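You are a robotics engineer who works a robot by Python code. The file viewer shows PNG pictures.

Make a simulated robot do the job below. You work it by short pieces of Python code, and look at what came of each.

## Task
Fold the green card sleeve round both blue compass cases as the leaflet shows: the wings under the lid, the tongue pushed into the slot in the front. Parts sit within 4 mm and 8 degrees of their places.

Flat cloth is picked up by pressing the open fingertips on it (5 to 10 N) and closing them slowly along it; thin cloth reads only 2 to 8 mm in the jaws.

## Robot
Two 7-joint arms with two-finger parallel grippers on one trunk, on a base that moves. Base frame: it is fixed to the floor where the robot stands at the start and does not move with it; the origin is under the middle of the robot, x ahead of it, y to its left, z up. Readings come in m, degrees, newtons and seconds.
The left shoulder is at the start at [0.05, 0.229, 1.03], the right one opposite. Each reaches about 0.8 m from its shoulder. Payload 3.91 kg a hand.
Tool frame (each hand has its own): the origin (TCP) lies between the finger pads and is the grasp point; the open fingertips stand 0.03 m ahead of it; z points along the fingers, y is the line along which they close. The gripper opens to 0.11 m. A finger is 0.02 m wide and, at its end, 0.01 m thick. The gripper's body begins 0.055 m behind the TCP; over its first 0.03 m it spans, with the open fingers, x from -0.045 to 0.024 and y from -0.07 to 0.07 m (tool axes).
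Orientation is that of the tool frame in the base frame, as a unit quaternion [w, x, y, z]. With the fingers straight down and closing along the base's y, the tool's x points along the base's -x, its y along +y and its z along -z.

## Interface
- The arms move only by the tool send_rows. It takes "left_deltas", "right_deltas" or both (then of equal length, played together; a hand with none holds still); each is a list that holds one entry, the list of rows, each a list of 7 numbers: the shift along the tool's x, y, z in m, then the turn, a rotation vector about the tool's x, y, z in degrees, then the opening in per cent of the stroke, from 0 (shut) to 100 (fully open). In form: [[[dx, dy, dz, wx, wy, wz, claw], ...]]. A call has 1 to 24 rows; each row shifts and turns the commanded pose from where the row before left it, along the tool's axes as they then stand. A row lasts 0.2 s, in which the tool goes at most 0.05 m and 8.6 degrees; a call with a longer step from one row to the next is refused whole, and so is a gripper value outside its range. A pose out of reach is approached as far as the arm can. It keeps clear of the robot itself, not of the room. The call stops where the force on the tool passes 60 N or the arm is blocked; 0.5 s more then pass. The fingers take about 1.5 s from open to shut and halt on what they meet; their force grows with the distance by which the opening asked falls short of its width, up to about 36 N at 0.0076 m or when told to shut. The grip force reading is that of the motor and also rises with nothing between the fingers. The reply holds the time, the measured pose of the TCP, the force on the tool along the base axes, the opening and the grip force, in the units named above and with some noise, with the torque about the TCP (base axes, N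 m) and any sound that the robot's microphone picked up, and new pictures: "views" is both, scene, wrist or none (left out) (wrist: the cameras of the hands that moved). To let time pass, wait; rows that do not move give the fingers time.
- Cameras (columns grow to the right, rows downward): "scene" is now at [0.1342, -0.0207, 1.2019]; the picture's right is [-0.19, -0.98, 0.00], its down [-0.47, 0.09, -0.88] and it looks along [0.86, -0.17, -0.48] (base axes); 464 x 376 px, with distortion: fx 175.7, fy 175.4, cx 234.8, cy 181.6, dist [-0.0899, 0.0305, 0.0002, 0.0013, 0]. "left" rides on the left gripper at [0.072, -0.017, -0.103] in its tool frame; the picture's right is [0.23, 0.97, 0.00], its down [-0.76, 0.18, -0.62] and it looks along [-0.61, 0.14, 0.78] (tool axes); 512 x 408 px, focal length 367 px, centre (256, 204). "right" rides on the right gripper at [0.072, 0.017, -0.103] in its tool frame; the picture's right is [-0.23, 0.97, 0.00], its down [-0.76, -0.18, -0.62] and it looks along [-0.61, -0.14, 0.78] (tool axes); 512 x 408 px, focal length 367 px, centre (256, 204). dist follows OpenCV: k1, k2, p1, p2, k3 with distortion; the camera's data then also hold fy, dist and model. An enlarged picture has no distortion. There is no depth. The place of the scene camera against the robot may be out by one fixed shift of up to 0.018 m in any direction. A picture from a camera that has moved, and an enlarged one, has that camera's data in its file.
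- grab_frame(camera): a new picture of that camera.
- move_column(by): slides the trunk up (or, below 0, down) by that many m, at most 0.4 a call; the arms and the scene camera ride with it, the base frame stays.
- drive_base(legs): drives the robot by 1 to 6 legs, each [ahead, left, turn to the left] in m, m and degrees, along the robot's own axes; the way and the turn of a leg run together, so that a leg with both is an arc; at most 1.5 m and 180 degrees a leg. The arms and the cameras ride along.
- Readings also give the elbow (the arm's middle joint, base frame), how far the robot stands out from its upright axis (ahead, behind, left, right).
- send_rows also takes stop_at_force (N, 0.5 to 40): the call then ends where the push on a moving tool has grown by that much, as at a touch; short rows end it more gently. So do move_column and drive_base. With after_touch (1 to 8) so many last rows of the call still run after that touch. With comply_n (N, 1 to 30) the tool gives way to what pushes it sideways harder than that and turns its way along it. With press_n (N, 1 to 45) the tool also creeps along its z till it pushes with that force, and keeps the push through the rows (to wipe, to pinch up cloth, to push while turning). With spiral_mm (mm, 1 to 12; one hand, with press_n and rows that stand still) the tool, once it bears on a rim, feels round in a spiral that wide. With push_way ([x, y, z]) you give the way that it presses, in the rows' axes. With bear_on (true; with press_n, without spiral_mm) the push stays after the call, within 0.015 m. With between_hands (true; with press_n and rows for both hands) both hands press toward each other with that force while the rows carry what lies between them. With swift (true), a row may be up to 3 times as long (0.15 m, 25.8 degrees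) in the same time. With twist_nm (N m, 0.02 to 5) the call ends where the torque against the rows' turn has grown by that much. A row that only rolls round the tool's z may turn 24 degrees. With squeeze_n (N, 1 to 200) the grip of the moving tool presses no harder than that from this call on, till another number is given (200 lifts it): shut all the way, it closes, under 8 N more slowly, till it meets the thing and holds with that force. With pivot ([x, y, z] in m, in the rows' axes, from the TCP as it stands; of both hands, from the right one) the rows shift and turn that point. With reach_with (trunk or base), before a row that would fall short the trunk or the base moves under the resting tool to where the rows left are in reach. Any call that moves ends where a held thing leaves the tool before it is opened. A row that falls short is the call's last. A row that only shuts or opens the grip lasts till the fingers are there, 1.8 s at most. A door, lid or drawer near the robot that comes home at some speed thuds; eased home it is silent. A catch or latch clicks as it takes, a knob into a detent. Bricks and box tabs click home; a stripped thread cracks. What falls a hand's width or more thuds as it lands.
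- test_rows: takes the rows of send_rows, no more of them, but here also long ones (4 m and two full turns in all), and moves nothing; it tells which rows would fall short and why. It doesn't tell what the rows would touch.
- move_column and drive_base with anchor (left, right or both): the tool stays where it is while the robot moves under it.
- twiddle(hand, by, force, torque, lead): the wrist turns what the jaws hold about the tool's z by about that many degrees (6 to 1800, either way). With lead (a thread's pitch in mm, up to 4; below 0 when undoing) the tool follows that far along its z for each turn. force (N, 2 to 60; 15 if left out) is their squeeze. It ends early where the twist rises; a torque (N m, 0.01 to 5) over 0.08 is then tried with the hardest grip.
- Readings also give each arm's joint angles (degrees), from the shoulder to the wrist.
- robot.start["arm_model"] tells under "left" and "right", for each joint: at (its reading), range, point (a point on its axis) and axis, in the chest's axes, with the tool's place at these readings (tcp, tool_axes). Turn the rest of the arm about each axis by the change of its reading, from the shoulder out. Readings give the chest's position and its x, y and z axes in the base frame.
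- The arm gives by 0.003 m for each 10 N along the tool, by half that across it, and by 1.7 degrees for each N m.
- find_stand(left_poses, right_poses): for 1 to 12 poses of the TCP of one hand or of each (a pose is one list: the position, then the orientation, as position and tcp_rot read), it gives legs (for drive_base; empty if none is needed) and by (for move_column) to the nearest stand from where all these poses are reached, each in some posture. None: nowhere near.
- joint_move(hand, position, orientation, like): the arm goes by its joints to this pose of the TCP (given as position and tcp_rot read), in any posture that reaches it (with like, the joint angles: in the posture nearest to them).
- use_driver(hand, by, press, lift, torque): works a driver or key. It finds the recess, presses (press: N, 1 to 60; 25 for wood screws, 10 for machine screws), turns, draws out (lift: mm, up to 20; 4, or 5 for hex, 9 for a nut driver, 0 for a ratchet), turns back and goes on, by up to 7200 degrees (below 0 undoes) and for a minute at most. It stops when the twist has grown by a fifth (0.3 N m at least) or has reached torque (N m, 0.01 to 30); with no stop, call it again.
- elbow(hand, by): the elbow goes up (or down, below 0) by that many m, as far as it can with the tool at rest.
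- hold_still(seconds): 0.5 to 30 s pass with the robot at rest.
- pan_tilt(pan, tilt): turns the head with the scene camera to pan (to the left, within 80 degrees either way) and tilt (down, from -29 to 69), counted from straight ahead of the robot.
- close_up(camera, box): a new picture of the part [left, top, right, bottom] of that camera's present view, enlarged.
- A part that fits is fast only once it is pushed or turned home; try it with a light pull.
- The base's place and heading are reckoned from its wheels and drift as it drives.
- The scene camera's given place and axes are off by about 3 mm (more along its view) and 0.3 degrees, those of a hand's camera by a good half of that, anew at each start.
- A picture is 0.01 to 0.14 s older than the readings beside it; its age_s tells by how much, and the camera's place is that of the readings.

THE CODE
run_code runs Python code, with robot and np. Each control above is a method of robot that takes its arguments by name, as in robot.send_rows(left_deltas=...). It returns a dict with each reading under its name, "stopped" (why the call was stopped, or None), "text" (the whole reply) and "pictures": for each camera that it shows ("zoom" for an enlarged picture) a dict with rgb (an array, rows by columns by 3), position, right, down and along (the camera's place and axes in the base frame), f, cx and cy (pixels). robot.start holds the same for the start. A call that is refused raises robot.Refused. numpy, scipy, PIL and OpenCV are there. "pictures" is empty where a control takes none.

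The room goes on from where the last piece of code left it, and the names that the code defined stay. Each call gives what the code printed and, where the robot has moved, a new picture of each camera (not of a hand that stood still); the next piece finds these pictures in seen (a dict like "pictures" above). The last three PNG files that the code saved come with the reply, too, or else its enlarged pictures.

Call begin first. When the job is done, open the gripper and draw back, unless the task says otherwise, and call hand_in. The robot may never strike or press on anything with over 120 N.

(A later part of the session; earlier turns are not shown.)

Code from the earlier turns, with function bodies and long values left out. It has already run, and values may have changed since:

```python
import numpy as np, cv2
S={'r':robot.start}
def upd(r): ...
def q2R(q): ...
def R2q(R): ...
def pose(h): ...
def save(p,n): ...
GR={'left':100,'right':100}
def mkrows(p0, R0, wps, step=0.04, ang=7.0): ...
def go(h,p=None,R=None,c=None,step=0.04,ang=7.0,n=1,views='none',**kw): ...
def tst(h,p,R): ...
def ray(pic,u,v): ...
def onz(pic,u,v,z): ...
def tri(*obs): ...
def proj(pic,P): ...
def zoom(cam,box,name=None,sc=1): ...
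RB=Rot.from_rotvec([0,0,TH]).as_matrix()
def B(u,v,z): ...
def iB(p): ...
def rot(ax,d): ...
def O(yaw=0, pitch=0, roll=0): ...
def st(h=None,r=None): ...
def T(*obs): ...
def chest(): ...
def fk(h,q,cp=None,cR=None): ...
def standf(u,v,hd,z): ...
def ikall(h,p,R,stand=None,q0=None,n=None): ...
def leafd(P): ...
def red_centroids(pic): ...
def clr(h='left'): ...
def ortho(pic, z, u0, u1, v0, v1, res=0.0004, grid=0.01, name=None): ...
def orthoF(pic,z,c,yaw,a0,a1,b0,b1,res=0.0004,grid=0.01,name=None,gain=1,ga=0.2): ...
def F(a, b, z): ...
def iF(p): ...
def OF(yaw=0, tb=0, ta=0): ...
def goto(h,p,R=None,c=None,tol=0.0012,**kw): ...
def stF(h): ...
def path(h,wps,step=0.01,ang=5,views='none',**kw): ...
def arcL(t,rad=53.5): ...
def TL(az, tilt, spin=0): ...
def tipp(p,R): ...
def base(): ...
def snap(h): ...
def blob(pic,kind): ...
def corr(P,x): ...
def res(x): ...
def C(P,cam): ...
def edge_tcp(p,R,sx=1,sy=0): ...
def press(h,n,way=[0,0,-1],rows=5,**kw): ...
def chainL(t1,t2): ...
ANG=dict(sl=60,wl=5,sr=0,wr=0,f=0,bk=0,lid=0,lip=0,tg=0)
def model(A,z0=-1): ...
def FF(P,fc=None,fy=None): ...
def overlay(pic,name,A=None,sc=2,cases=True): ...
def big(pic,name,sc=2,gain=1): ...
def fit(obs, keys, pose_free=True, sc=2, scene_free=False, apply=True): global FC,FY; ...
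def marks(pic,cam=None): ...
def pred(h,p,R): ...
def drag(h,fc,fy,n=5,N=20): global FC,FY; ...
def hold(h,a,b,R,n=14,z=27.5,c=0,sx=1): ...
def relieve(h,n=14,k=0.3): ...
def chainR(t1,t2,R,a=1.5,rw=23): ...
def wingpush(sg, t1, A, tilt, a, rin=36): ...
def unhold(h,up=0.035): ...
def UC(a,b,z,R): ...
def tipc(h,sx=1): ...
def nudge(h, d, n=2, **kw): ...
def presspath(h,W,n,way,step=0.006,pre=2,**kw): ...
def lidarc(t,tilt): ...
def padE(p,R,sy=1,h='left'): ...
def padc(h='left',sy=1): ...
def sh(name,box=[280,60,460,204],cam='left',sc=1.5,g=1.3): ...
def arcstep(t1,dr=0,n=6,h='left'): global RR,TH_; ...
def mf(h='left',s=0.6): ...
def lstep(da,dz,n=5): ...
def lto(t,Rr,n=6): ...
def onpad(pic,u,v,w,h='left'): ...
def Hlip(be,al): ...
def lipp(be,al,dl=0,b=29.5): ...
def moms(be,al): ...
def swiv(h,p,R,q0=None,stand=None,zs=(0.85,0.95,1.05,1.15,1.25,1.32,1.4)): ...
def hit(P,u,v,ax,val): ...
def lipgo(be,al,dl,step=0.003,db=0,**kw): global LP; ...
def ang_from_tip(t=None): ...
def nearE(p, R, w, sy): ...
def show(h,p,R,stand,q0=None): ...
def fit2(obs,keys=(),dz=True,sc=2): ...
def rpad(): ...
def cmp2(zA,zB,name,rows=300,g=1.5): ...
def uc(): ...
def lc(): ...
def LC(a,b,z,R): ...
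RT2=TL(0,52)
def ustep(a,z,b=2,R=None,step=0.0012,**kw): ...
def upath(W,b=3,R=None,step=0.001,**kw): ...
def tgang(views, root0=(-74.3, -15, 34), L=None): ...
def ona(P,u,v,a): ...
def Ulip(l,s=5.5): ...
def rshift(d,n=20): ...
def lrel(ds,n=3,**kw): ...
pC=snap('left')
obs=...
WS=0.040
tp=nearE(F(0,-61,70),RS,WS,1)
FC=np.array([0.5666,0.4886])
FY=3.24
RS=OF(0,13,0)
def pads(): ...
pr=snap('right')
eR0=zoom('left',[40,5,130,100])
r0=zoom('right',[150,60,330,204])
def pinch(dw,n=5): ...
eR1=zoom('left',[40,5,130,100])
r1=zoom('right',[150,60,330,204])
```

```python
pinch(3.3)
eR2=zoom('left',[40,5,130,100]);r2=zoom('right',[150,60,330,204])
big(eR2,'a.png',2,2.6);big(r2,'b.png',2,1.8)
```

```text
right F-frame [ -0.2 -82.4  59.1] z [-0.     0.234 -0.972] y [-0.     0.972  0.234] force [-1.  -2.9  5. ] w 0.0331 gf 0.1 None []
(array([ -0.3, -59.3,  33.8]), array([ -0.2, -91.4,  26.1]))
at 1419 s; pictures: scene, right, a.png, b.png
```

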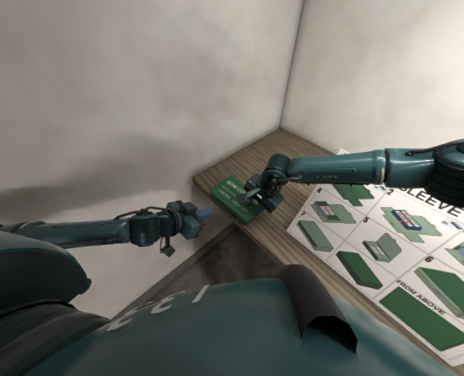

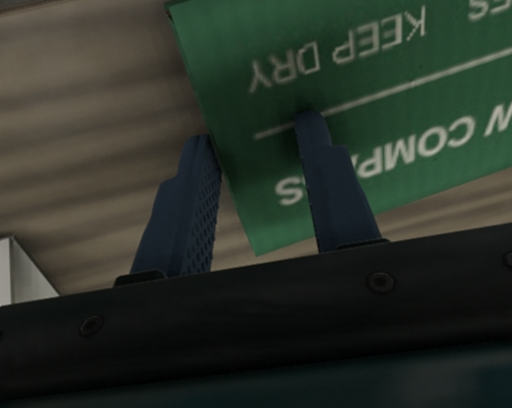

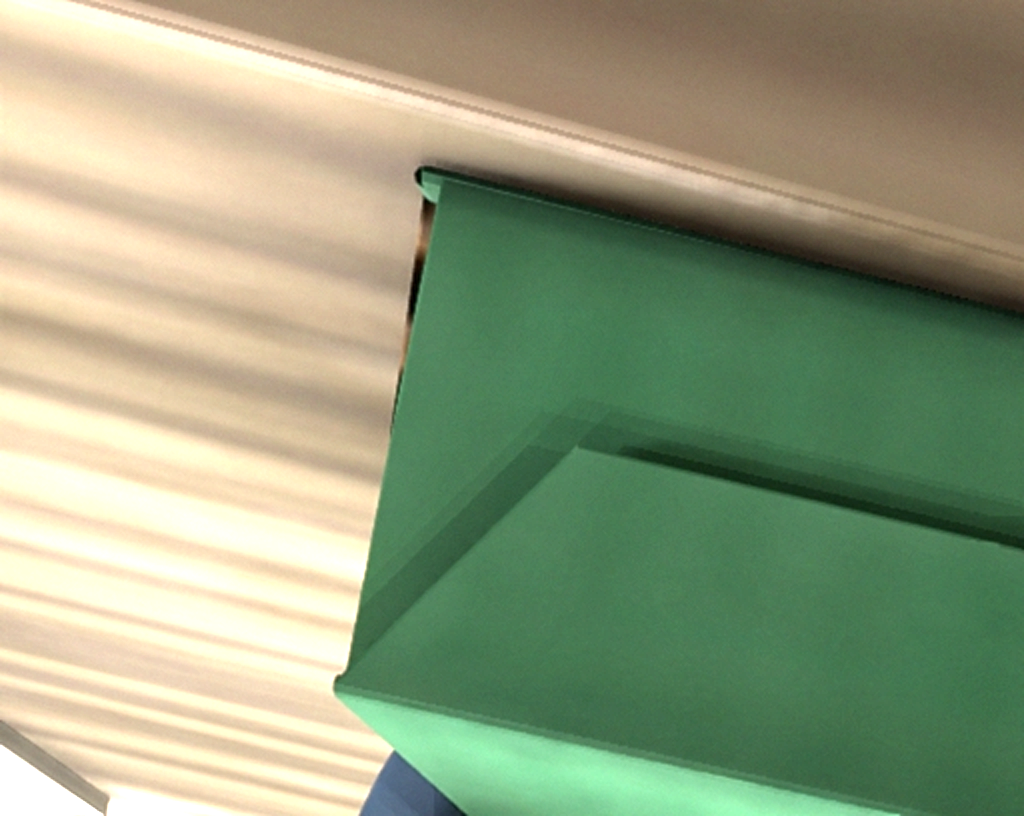

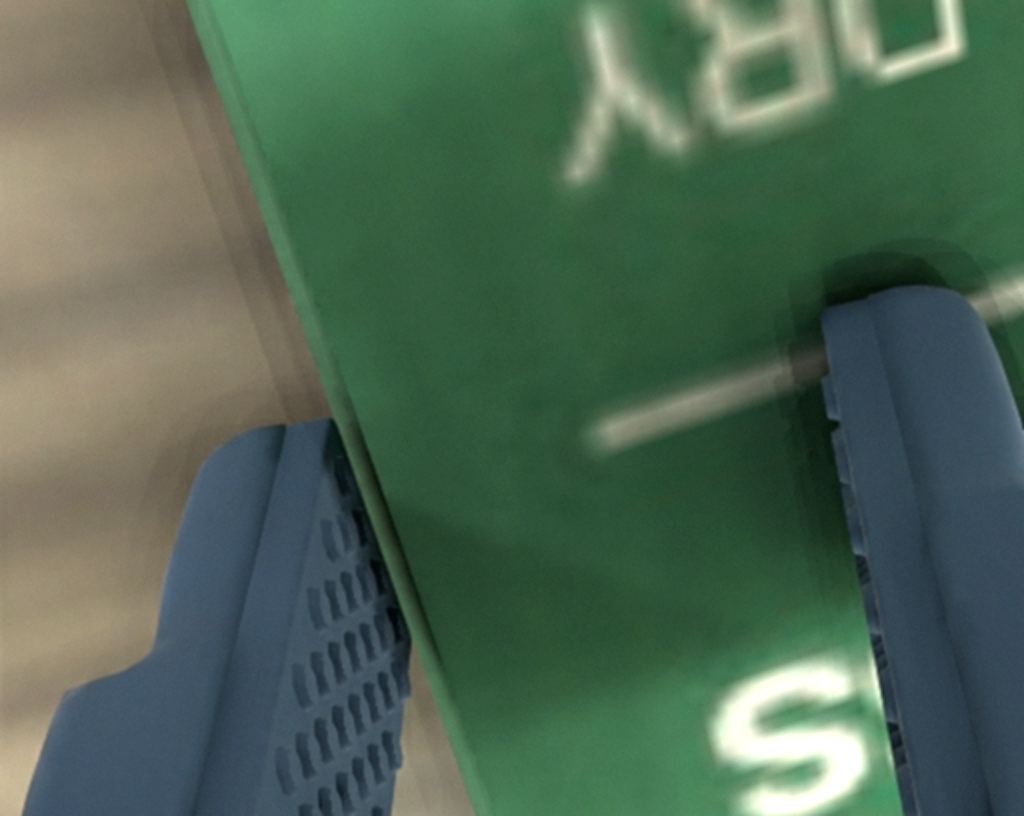

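```python
for i in range(6):
    r=robot.hold_still(seconds=30)
print(r['text'][:1500])
```

```text
clock: 1598.5
left_position: [0.5528, 0.3245, 0.8745]
left_tcp_rot: [0.435, 0.107, 0.892, -0.051]
left_wrist_force: [-0.8, 0.1, 0.1]
left_mean force: [0.01, -0.02, -0.02]
left_torque: [0.01, 0.01, -0.03]
left_grip_width: 0.0
left_gripper_force: 28.1
left_joint angles: [22.5, 67.7, -64.5, 132.2, 3.1, -39.9, 58.9]
left_elbow: [0.2027, 0.5629, 1.0712]
right_position: [0.6708, 0.1995, 0.8611]
right_tcp_rot: [0.016, 0.136, 0.983, 0.119]
right_wrist_force: [-0.3, -0.2, 4.3]
right_mean force: [0.05, 0.03, 4.35]
right_still pressing with: 5
right_torque: [0.08, -0.01, -0.01]
right_grip_width: 0.0331
right_gripper_force: 0.7
right_joint angles: [87.8, 11.2, -113.8, 87.4, -96.7, 52.7, -68.6]
right_elbow: [0.6542, -0.1183, 1.1685]
trunk travel left (down, up): [-0.409, 0.094]
robot x, y, heading: [0.2365, 0.0415, 15.9]
stands out: [0.504, 0.295, 0.574, 0.337]
chest position: [0.2349, 0.044, 1.1879]
chest axes: [[0.9618, 0.2737, 0.0003], [-0.2737, 0.9618, 0.0], [-0.0003, -0.0001, 1.0]]
head pan, tilt: [12.0, 47.1]
stops so far: 1
at 1599 s; pictures: scene
```

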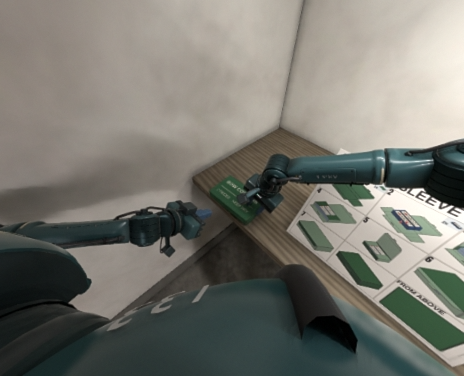

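```python
upd(r)
stF('right')
r=nudge('right',[0,0,4],n=3); stF('right'); print(mf('right'))
GR['right']=36
r=nudge('right',[0,-2,3],n=4); stF('right'); print(mf('right'))
r=nudge('right',[0,0,55],n=6); stF('right'); print(mf('right'))
zoom('left',[40,5,130,100],'a.png'); zoom('left',[330,70,420,165],'b.png'); zoom('left',[0,0,512,408],'c.png')
```

```text
right F-frame [ -1.9 -81.6  59.9] z [-0.001  0.238 -0.971] y [0.    0.971 0.238] force [-0.2 -0.3  4.3] w 0.0331 gf 0.7 None []
right F-frame [ -3.2 -82.1  61.8] z [-0.002  0.234 -0.972] y [-0.     0.972  0.234] force [-0.8  0.2 -0.4] w 0.0327 gf 0.0 None []
[-0.14  0.28  0.1 ]
right F-frame [  0.  -84.8  64.6] z [ 0.002  0.233 -0.973] y [-0.001  0.973  0.233] force [-0.5  1.2  0. ] w 0.0401 gf 0.1 None []
[-0.21  0.21 -0.33]
right F-frame [  1.4 -82.3 119.7] z [ 0.002  0.233 -0.973] y [-0.001  0.973  0.233] force [0.6 0.2 0.7] w 0.0401 gf 0.0 None []
[-0.31  0.04 -0.19]
at 1604 s; pictures: scene, right, a.png, b.png, c.png
```

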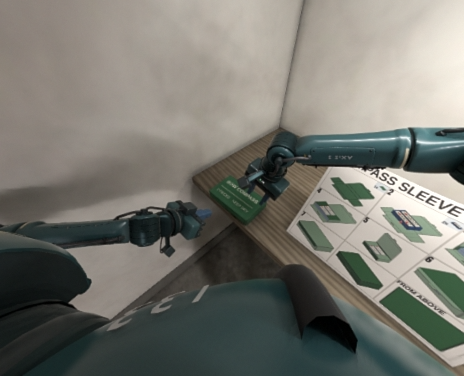

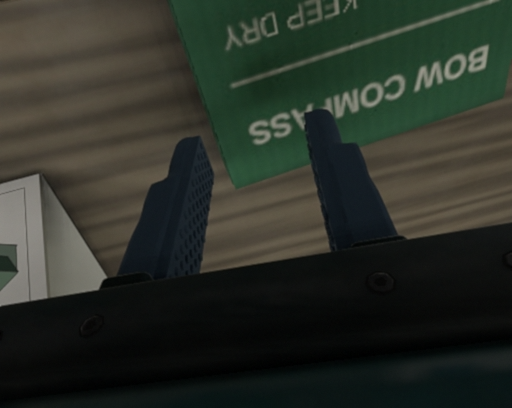

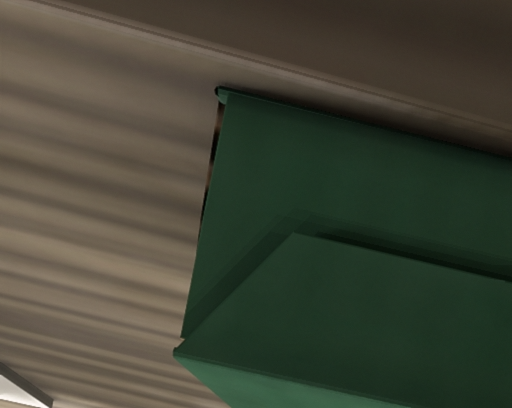

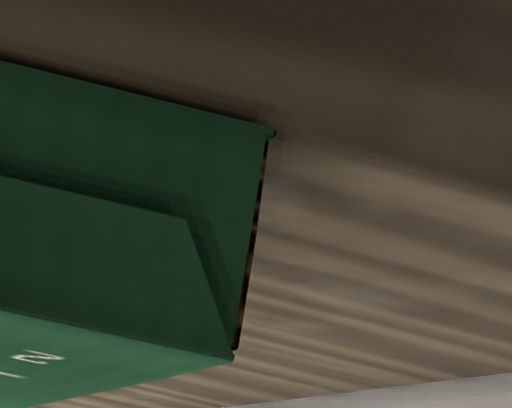

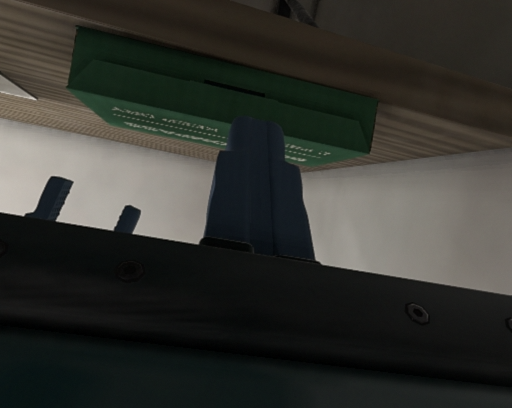

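```python
r=upd(robot.hold_still(seconds=10))
zoom('left',[180,50,300,145],'a.png'); zoom('scene',[190,155,290,232],'b.png'); zoom('left',[40,5,130,100],'c.png')
stF('left'); print(uc(), FC, FY)
```

```text
left F-frame [-149.3    6.8   73.1] z [ 0.787  0.031 -0.616] y [-0.037  0.999  0.002] force [-0.4  0.2  0.3] w 0.0 gf 28.4 None []
[-119.5    7.9   62.5] [0.5666 0.4886] 3.24
at 1614 s; pictures: scene, a.png, b.png, c.png
```

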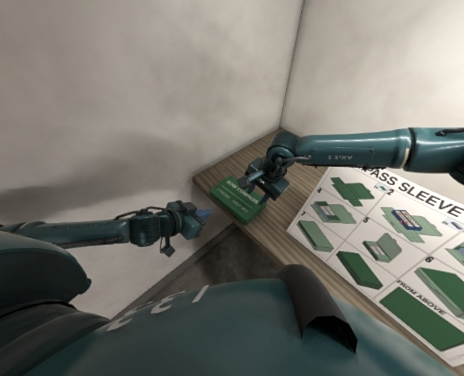

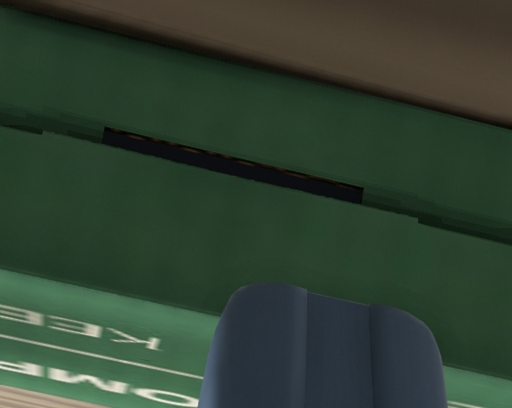

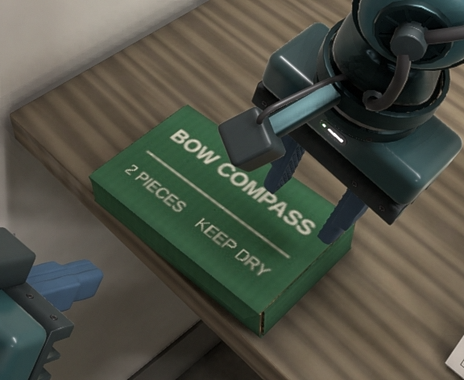

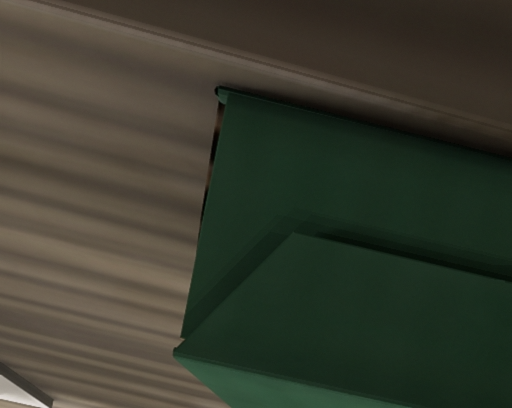

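```python
clr('right')
r=go('right',F(10,-75,235),RS,c=100); clr('right')
r=go('left',UC(-85,-1,45,RT2),RT2,c=55)
r=go('left',UC(-72,-1,24,RT2),RT2,c=55,step=0.01)
print(uc()); clr('left'); print(mf('left'))
zoom('scene',[180,150,290,240],'b.png')
```

```text
leaf clearance 0.149 max v 0.373
right p [0.58   0.414  1.0354] z [-0.017  0.223 -0.975] y [-0.053  0.973  0.224] F [ 0.3 -0.1 -0.6] w 0.1078 gf 1.7 el [0.66 0.08 1.25] j [ 103   15 -101   90  -81   70  -74] stop None t 1615.3
leaf clearance 0.21 max v 0.382
left p [0.4539 0.4808 0.8538] z [ 0.784  0.073 -0.616] y [-0.093  0.996  0.   ] F [-0.2  0.  -0.5] w 0.057 gf 1.8 el [0.04 0.59 1.03] j [ 25  59 -66 126   5 -42  55] stop None t 1616.1
left p [0.4654 0.4796 0.8376] z [ 0.785  0.075 -0.615] y [-0.094  0.996  0.002] F [-0.7  0.6 -0.4] w 0.0601 gf 0.0 el [0.05 0.59 1.02] j [ 25  56 -66 122   3 -41  55] stop None t 1617.1
[-71.7  -2.2  25.9]
leaf clearance 0.333 max v 0.586
[0.21 0.13 0.11]
at 1618 s; pictures: scene, right, left, b.png
```

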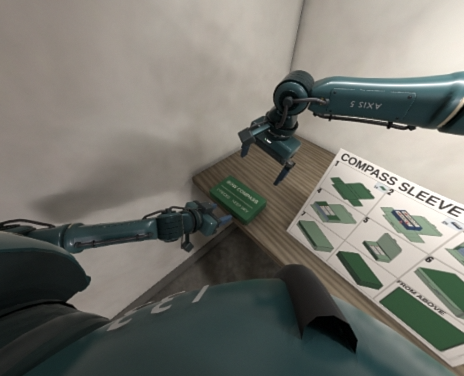

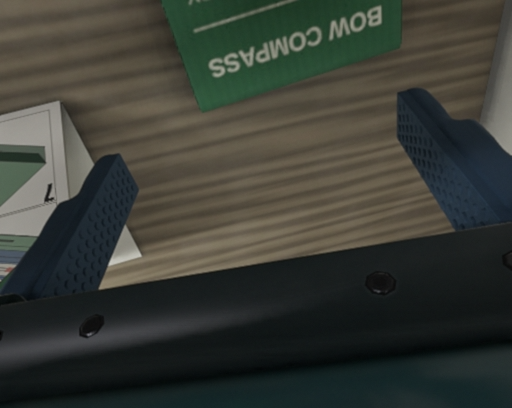

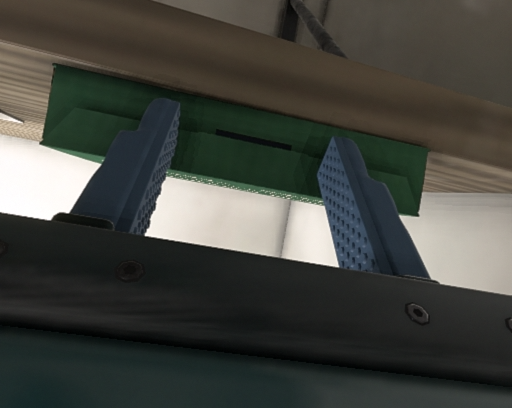

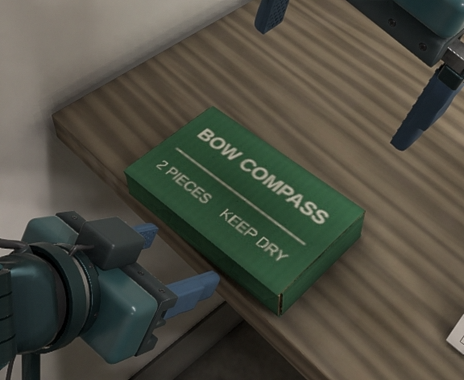

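```python
RP=TL(-0.8,52)
r=go('left',UC(-70,-1,24,RP),RP,c=55,step=0.01)
print(uc())
def pushb(da,db,n):
    R=pose('left')[1]; w=RB@rot('z',FY)@np.array([da,db,0.])/1000
    r=upd(robot.send_rows(left_deltas=[[[*map(float,R.T@w/n),0,0,0,GR['left']]]*n],stop_at_force=6))
    print(uc(), (np.array(r['left_wrist_force'])@RB@rot('z',FY)).round(1), r['stopped'],[l for l in r['text'].split('\n') if any(k in l.lower() for k in ('sound','click','heard'))]); print(mf('left'))
pushb(14,0,10)
pushb(26,-3,16)
zoom('scene',[180,150,290,240],'b.png')
```

```text
left p [0.465  0.4815 0.8362] z [ 0.789  0.038 -0.614] y [-0.048  0.999  0.   ] F [ 0.6  0.8 -0.1] w 0.0601 gf 0.1 el [0.05 0.59 1.03] j [ 26  57 -67 120   6 -37  52] stop None t 1618.3
[-72.   -1.6  24.5]
[-58.6  -0.8  25. ] [-0.6  0.7  0.1] None []
[-0.68  0.47  0.12]
[-31.   -4.2  24.4] [-0.  -0.3 -0.1] None []
[-0.22  0.09  0.19]
at 1625 s; pictures: scene, left, b.png
```

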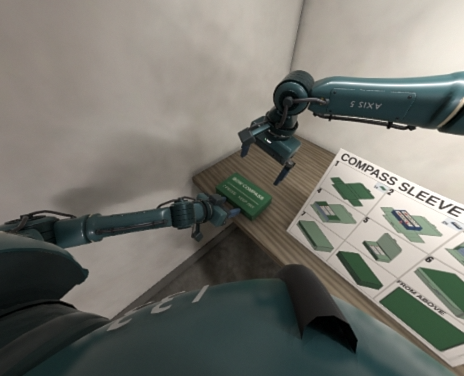

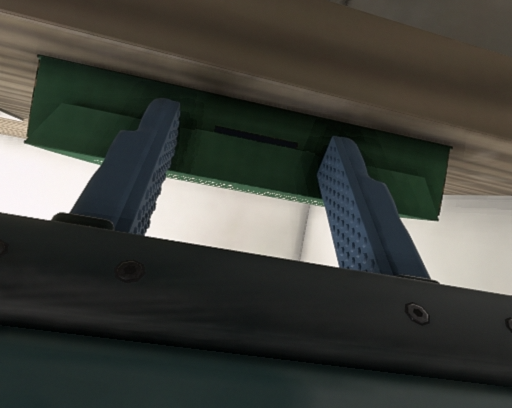

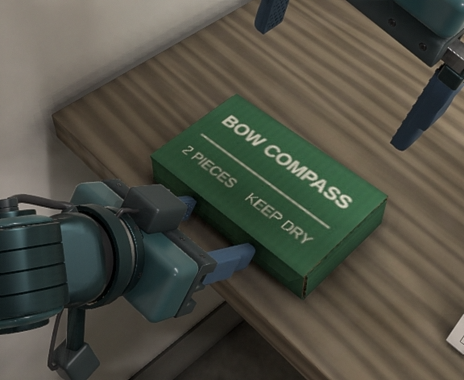

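```python
pushb(33,-4,20)
pushb(33,-4,20)
r=lrel([(-20,0)],n=5)
zoom('scene',[195,140,305,230],'b.png'); zoom('left',[180,90,320,200],'a.png')
```

```text
[ 0.3 -9.3 24.8] [-0.7 -0.3  0.6] None []
[-0.64  0.32 -0.46]
[ 34.1 -13.2  23.1] [-0.2  0.1  0.4] None []
[-0.78 -0.24  0.03]
uc [ 13.9 -11.6  24.8] f [-0.17 -0.45 -0.15] right [0.2 0.  0.2] None []
at 1637 s; pictures: scene, left, b.png, a.png
```

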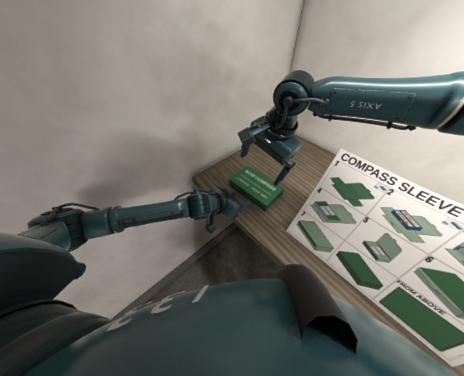

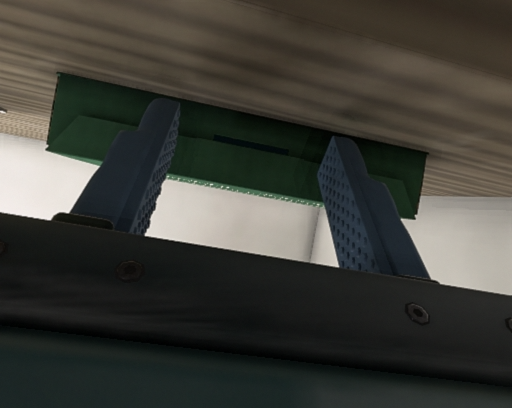

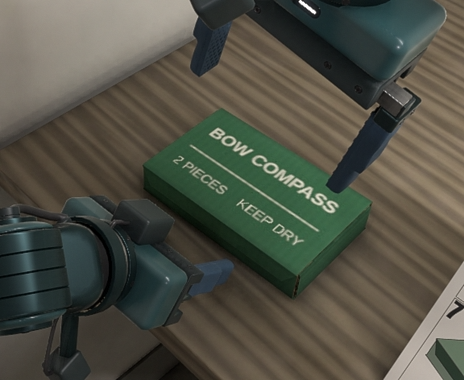

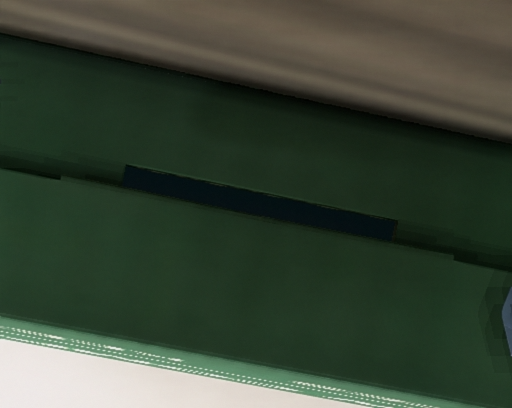

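```python
r=go('left',UC(-70,-12,70,RP),RP,c=100,step=0.025); clr('left')
zoom('left',[90,40,390,260],'a.png')
r=go('left',UC(-130,-15,150,RP),RP,c=100,step=0.03); clr('left')
r=go('right',F(-30,-130,300),RS,c=100,step=0.03); clr('right')
r=upd(robot.hold_still(seconds=30)); print([l for l in r['text'].split('\n') if any(k in l.lower() for k in ('sound','click','heard'))])
zoom('scene',[215,155,295,220],'b.png'); zoom('scene',[285,140,464,360],'c.png')
```

```text
left p [0.4672 0.4712 0.8825] z [ 0.788  0.033 -0.615] y [-0.042  0.999  0.001] F [ 0.1 -0.5  0.1] w 0.1098 gf 0.0 el [0.06 0.6  1.04] j [ 31  59 -67 128  12 -44  51] stop None t 1638.6
leaf clearance 0.347 max v 0.6
left p [0.4162 0.4667 0.9558] z [ 0.783  0.022 -0.622] y [-0.031  1.    -0.004] F [ 0.4 -0.4 -0.3] w 0.1098 gf 0.0 el [0.01 0.61 1.1 ] j [ 33  72 -62 144  21 -47  52] stop None t 1639.9
leaf clearance 0.416 max v 0.612
right p [0.5437 0.3543 1.1021] z [-0.007  0.221 -0.975] y [-0.054  0.974  0.222] F [ 0.3 -0.4 -0.5] w 0.11 gf 0.1 el [0.66 0.04 1.29] j [112  22 -96 105 -76  76 -66] stop None t 1641.2
leaf clearance 0.248 max v 0.324
[]
at 1671 s; pictures: scene, right, left, a.png, b.png, c.png
```

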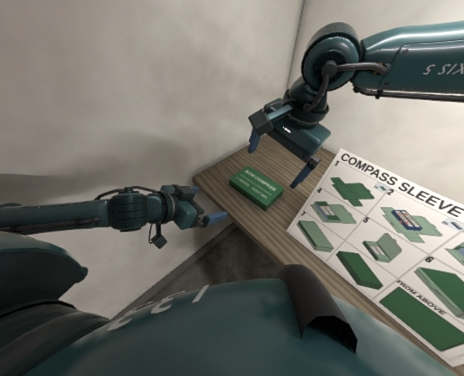

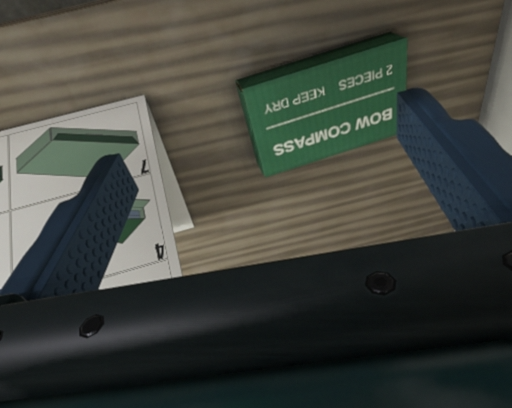

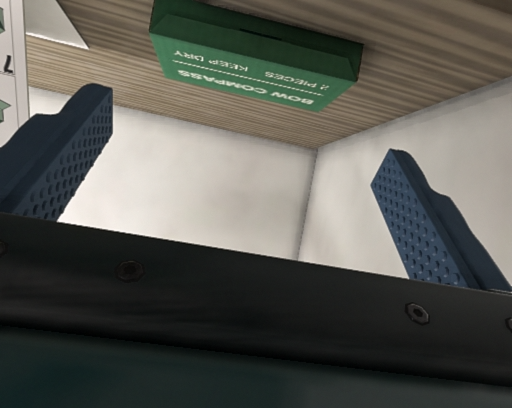

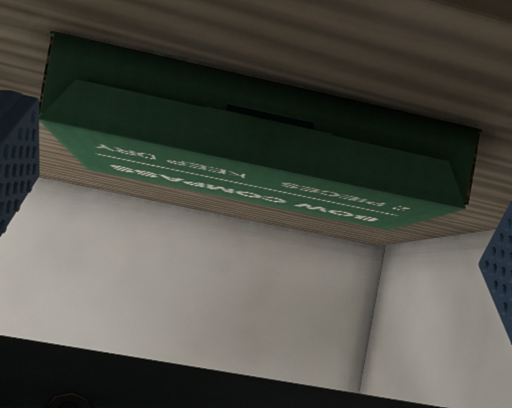

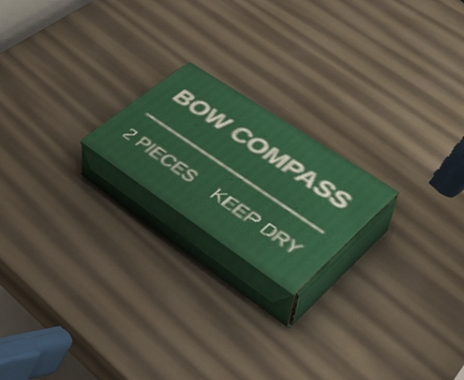

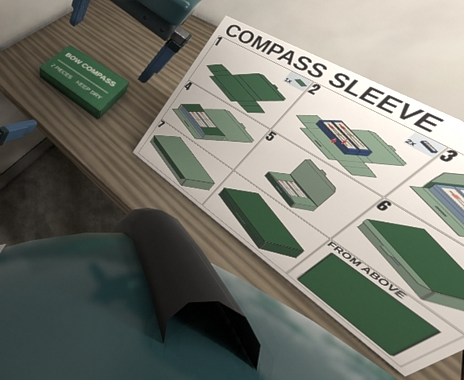

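Request:
hand_in()

```text
Handed in.
```

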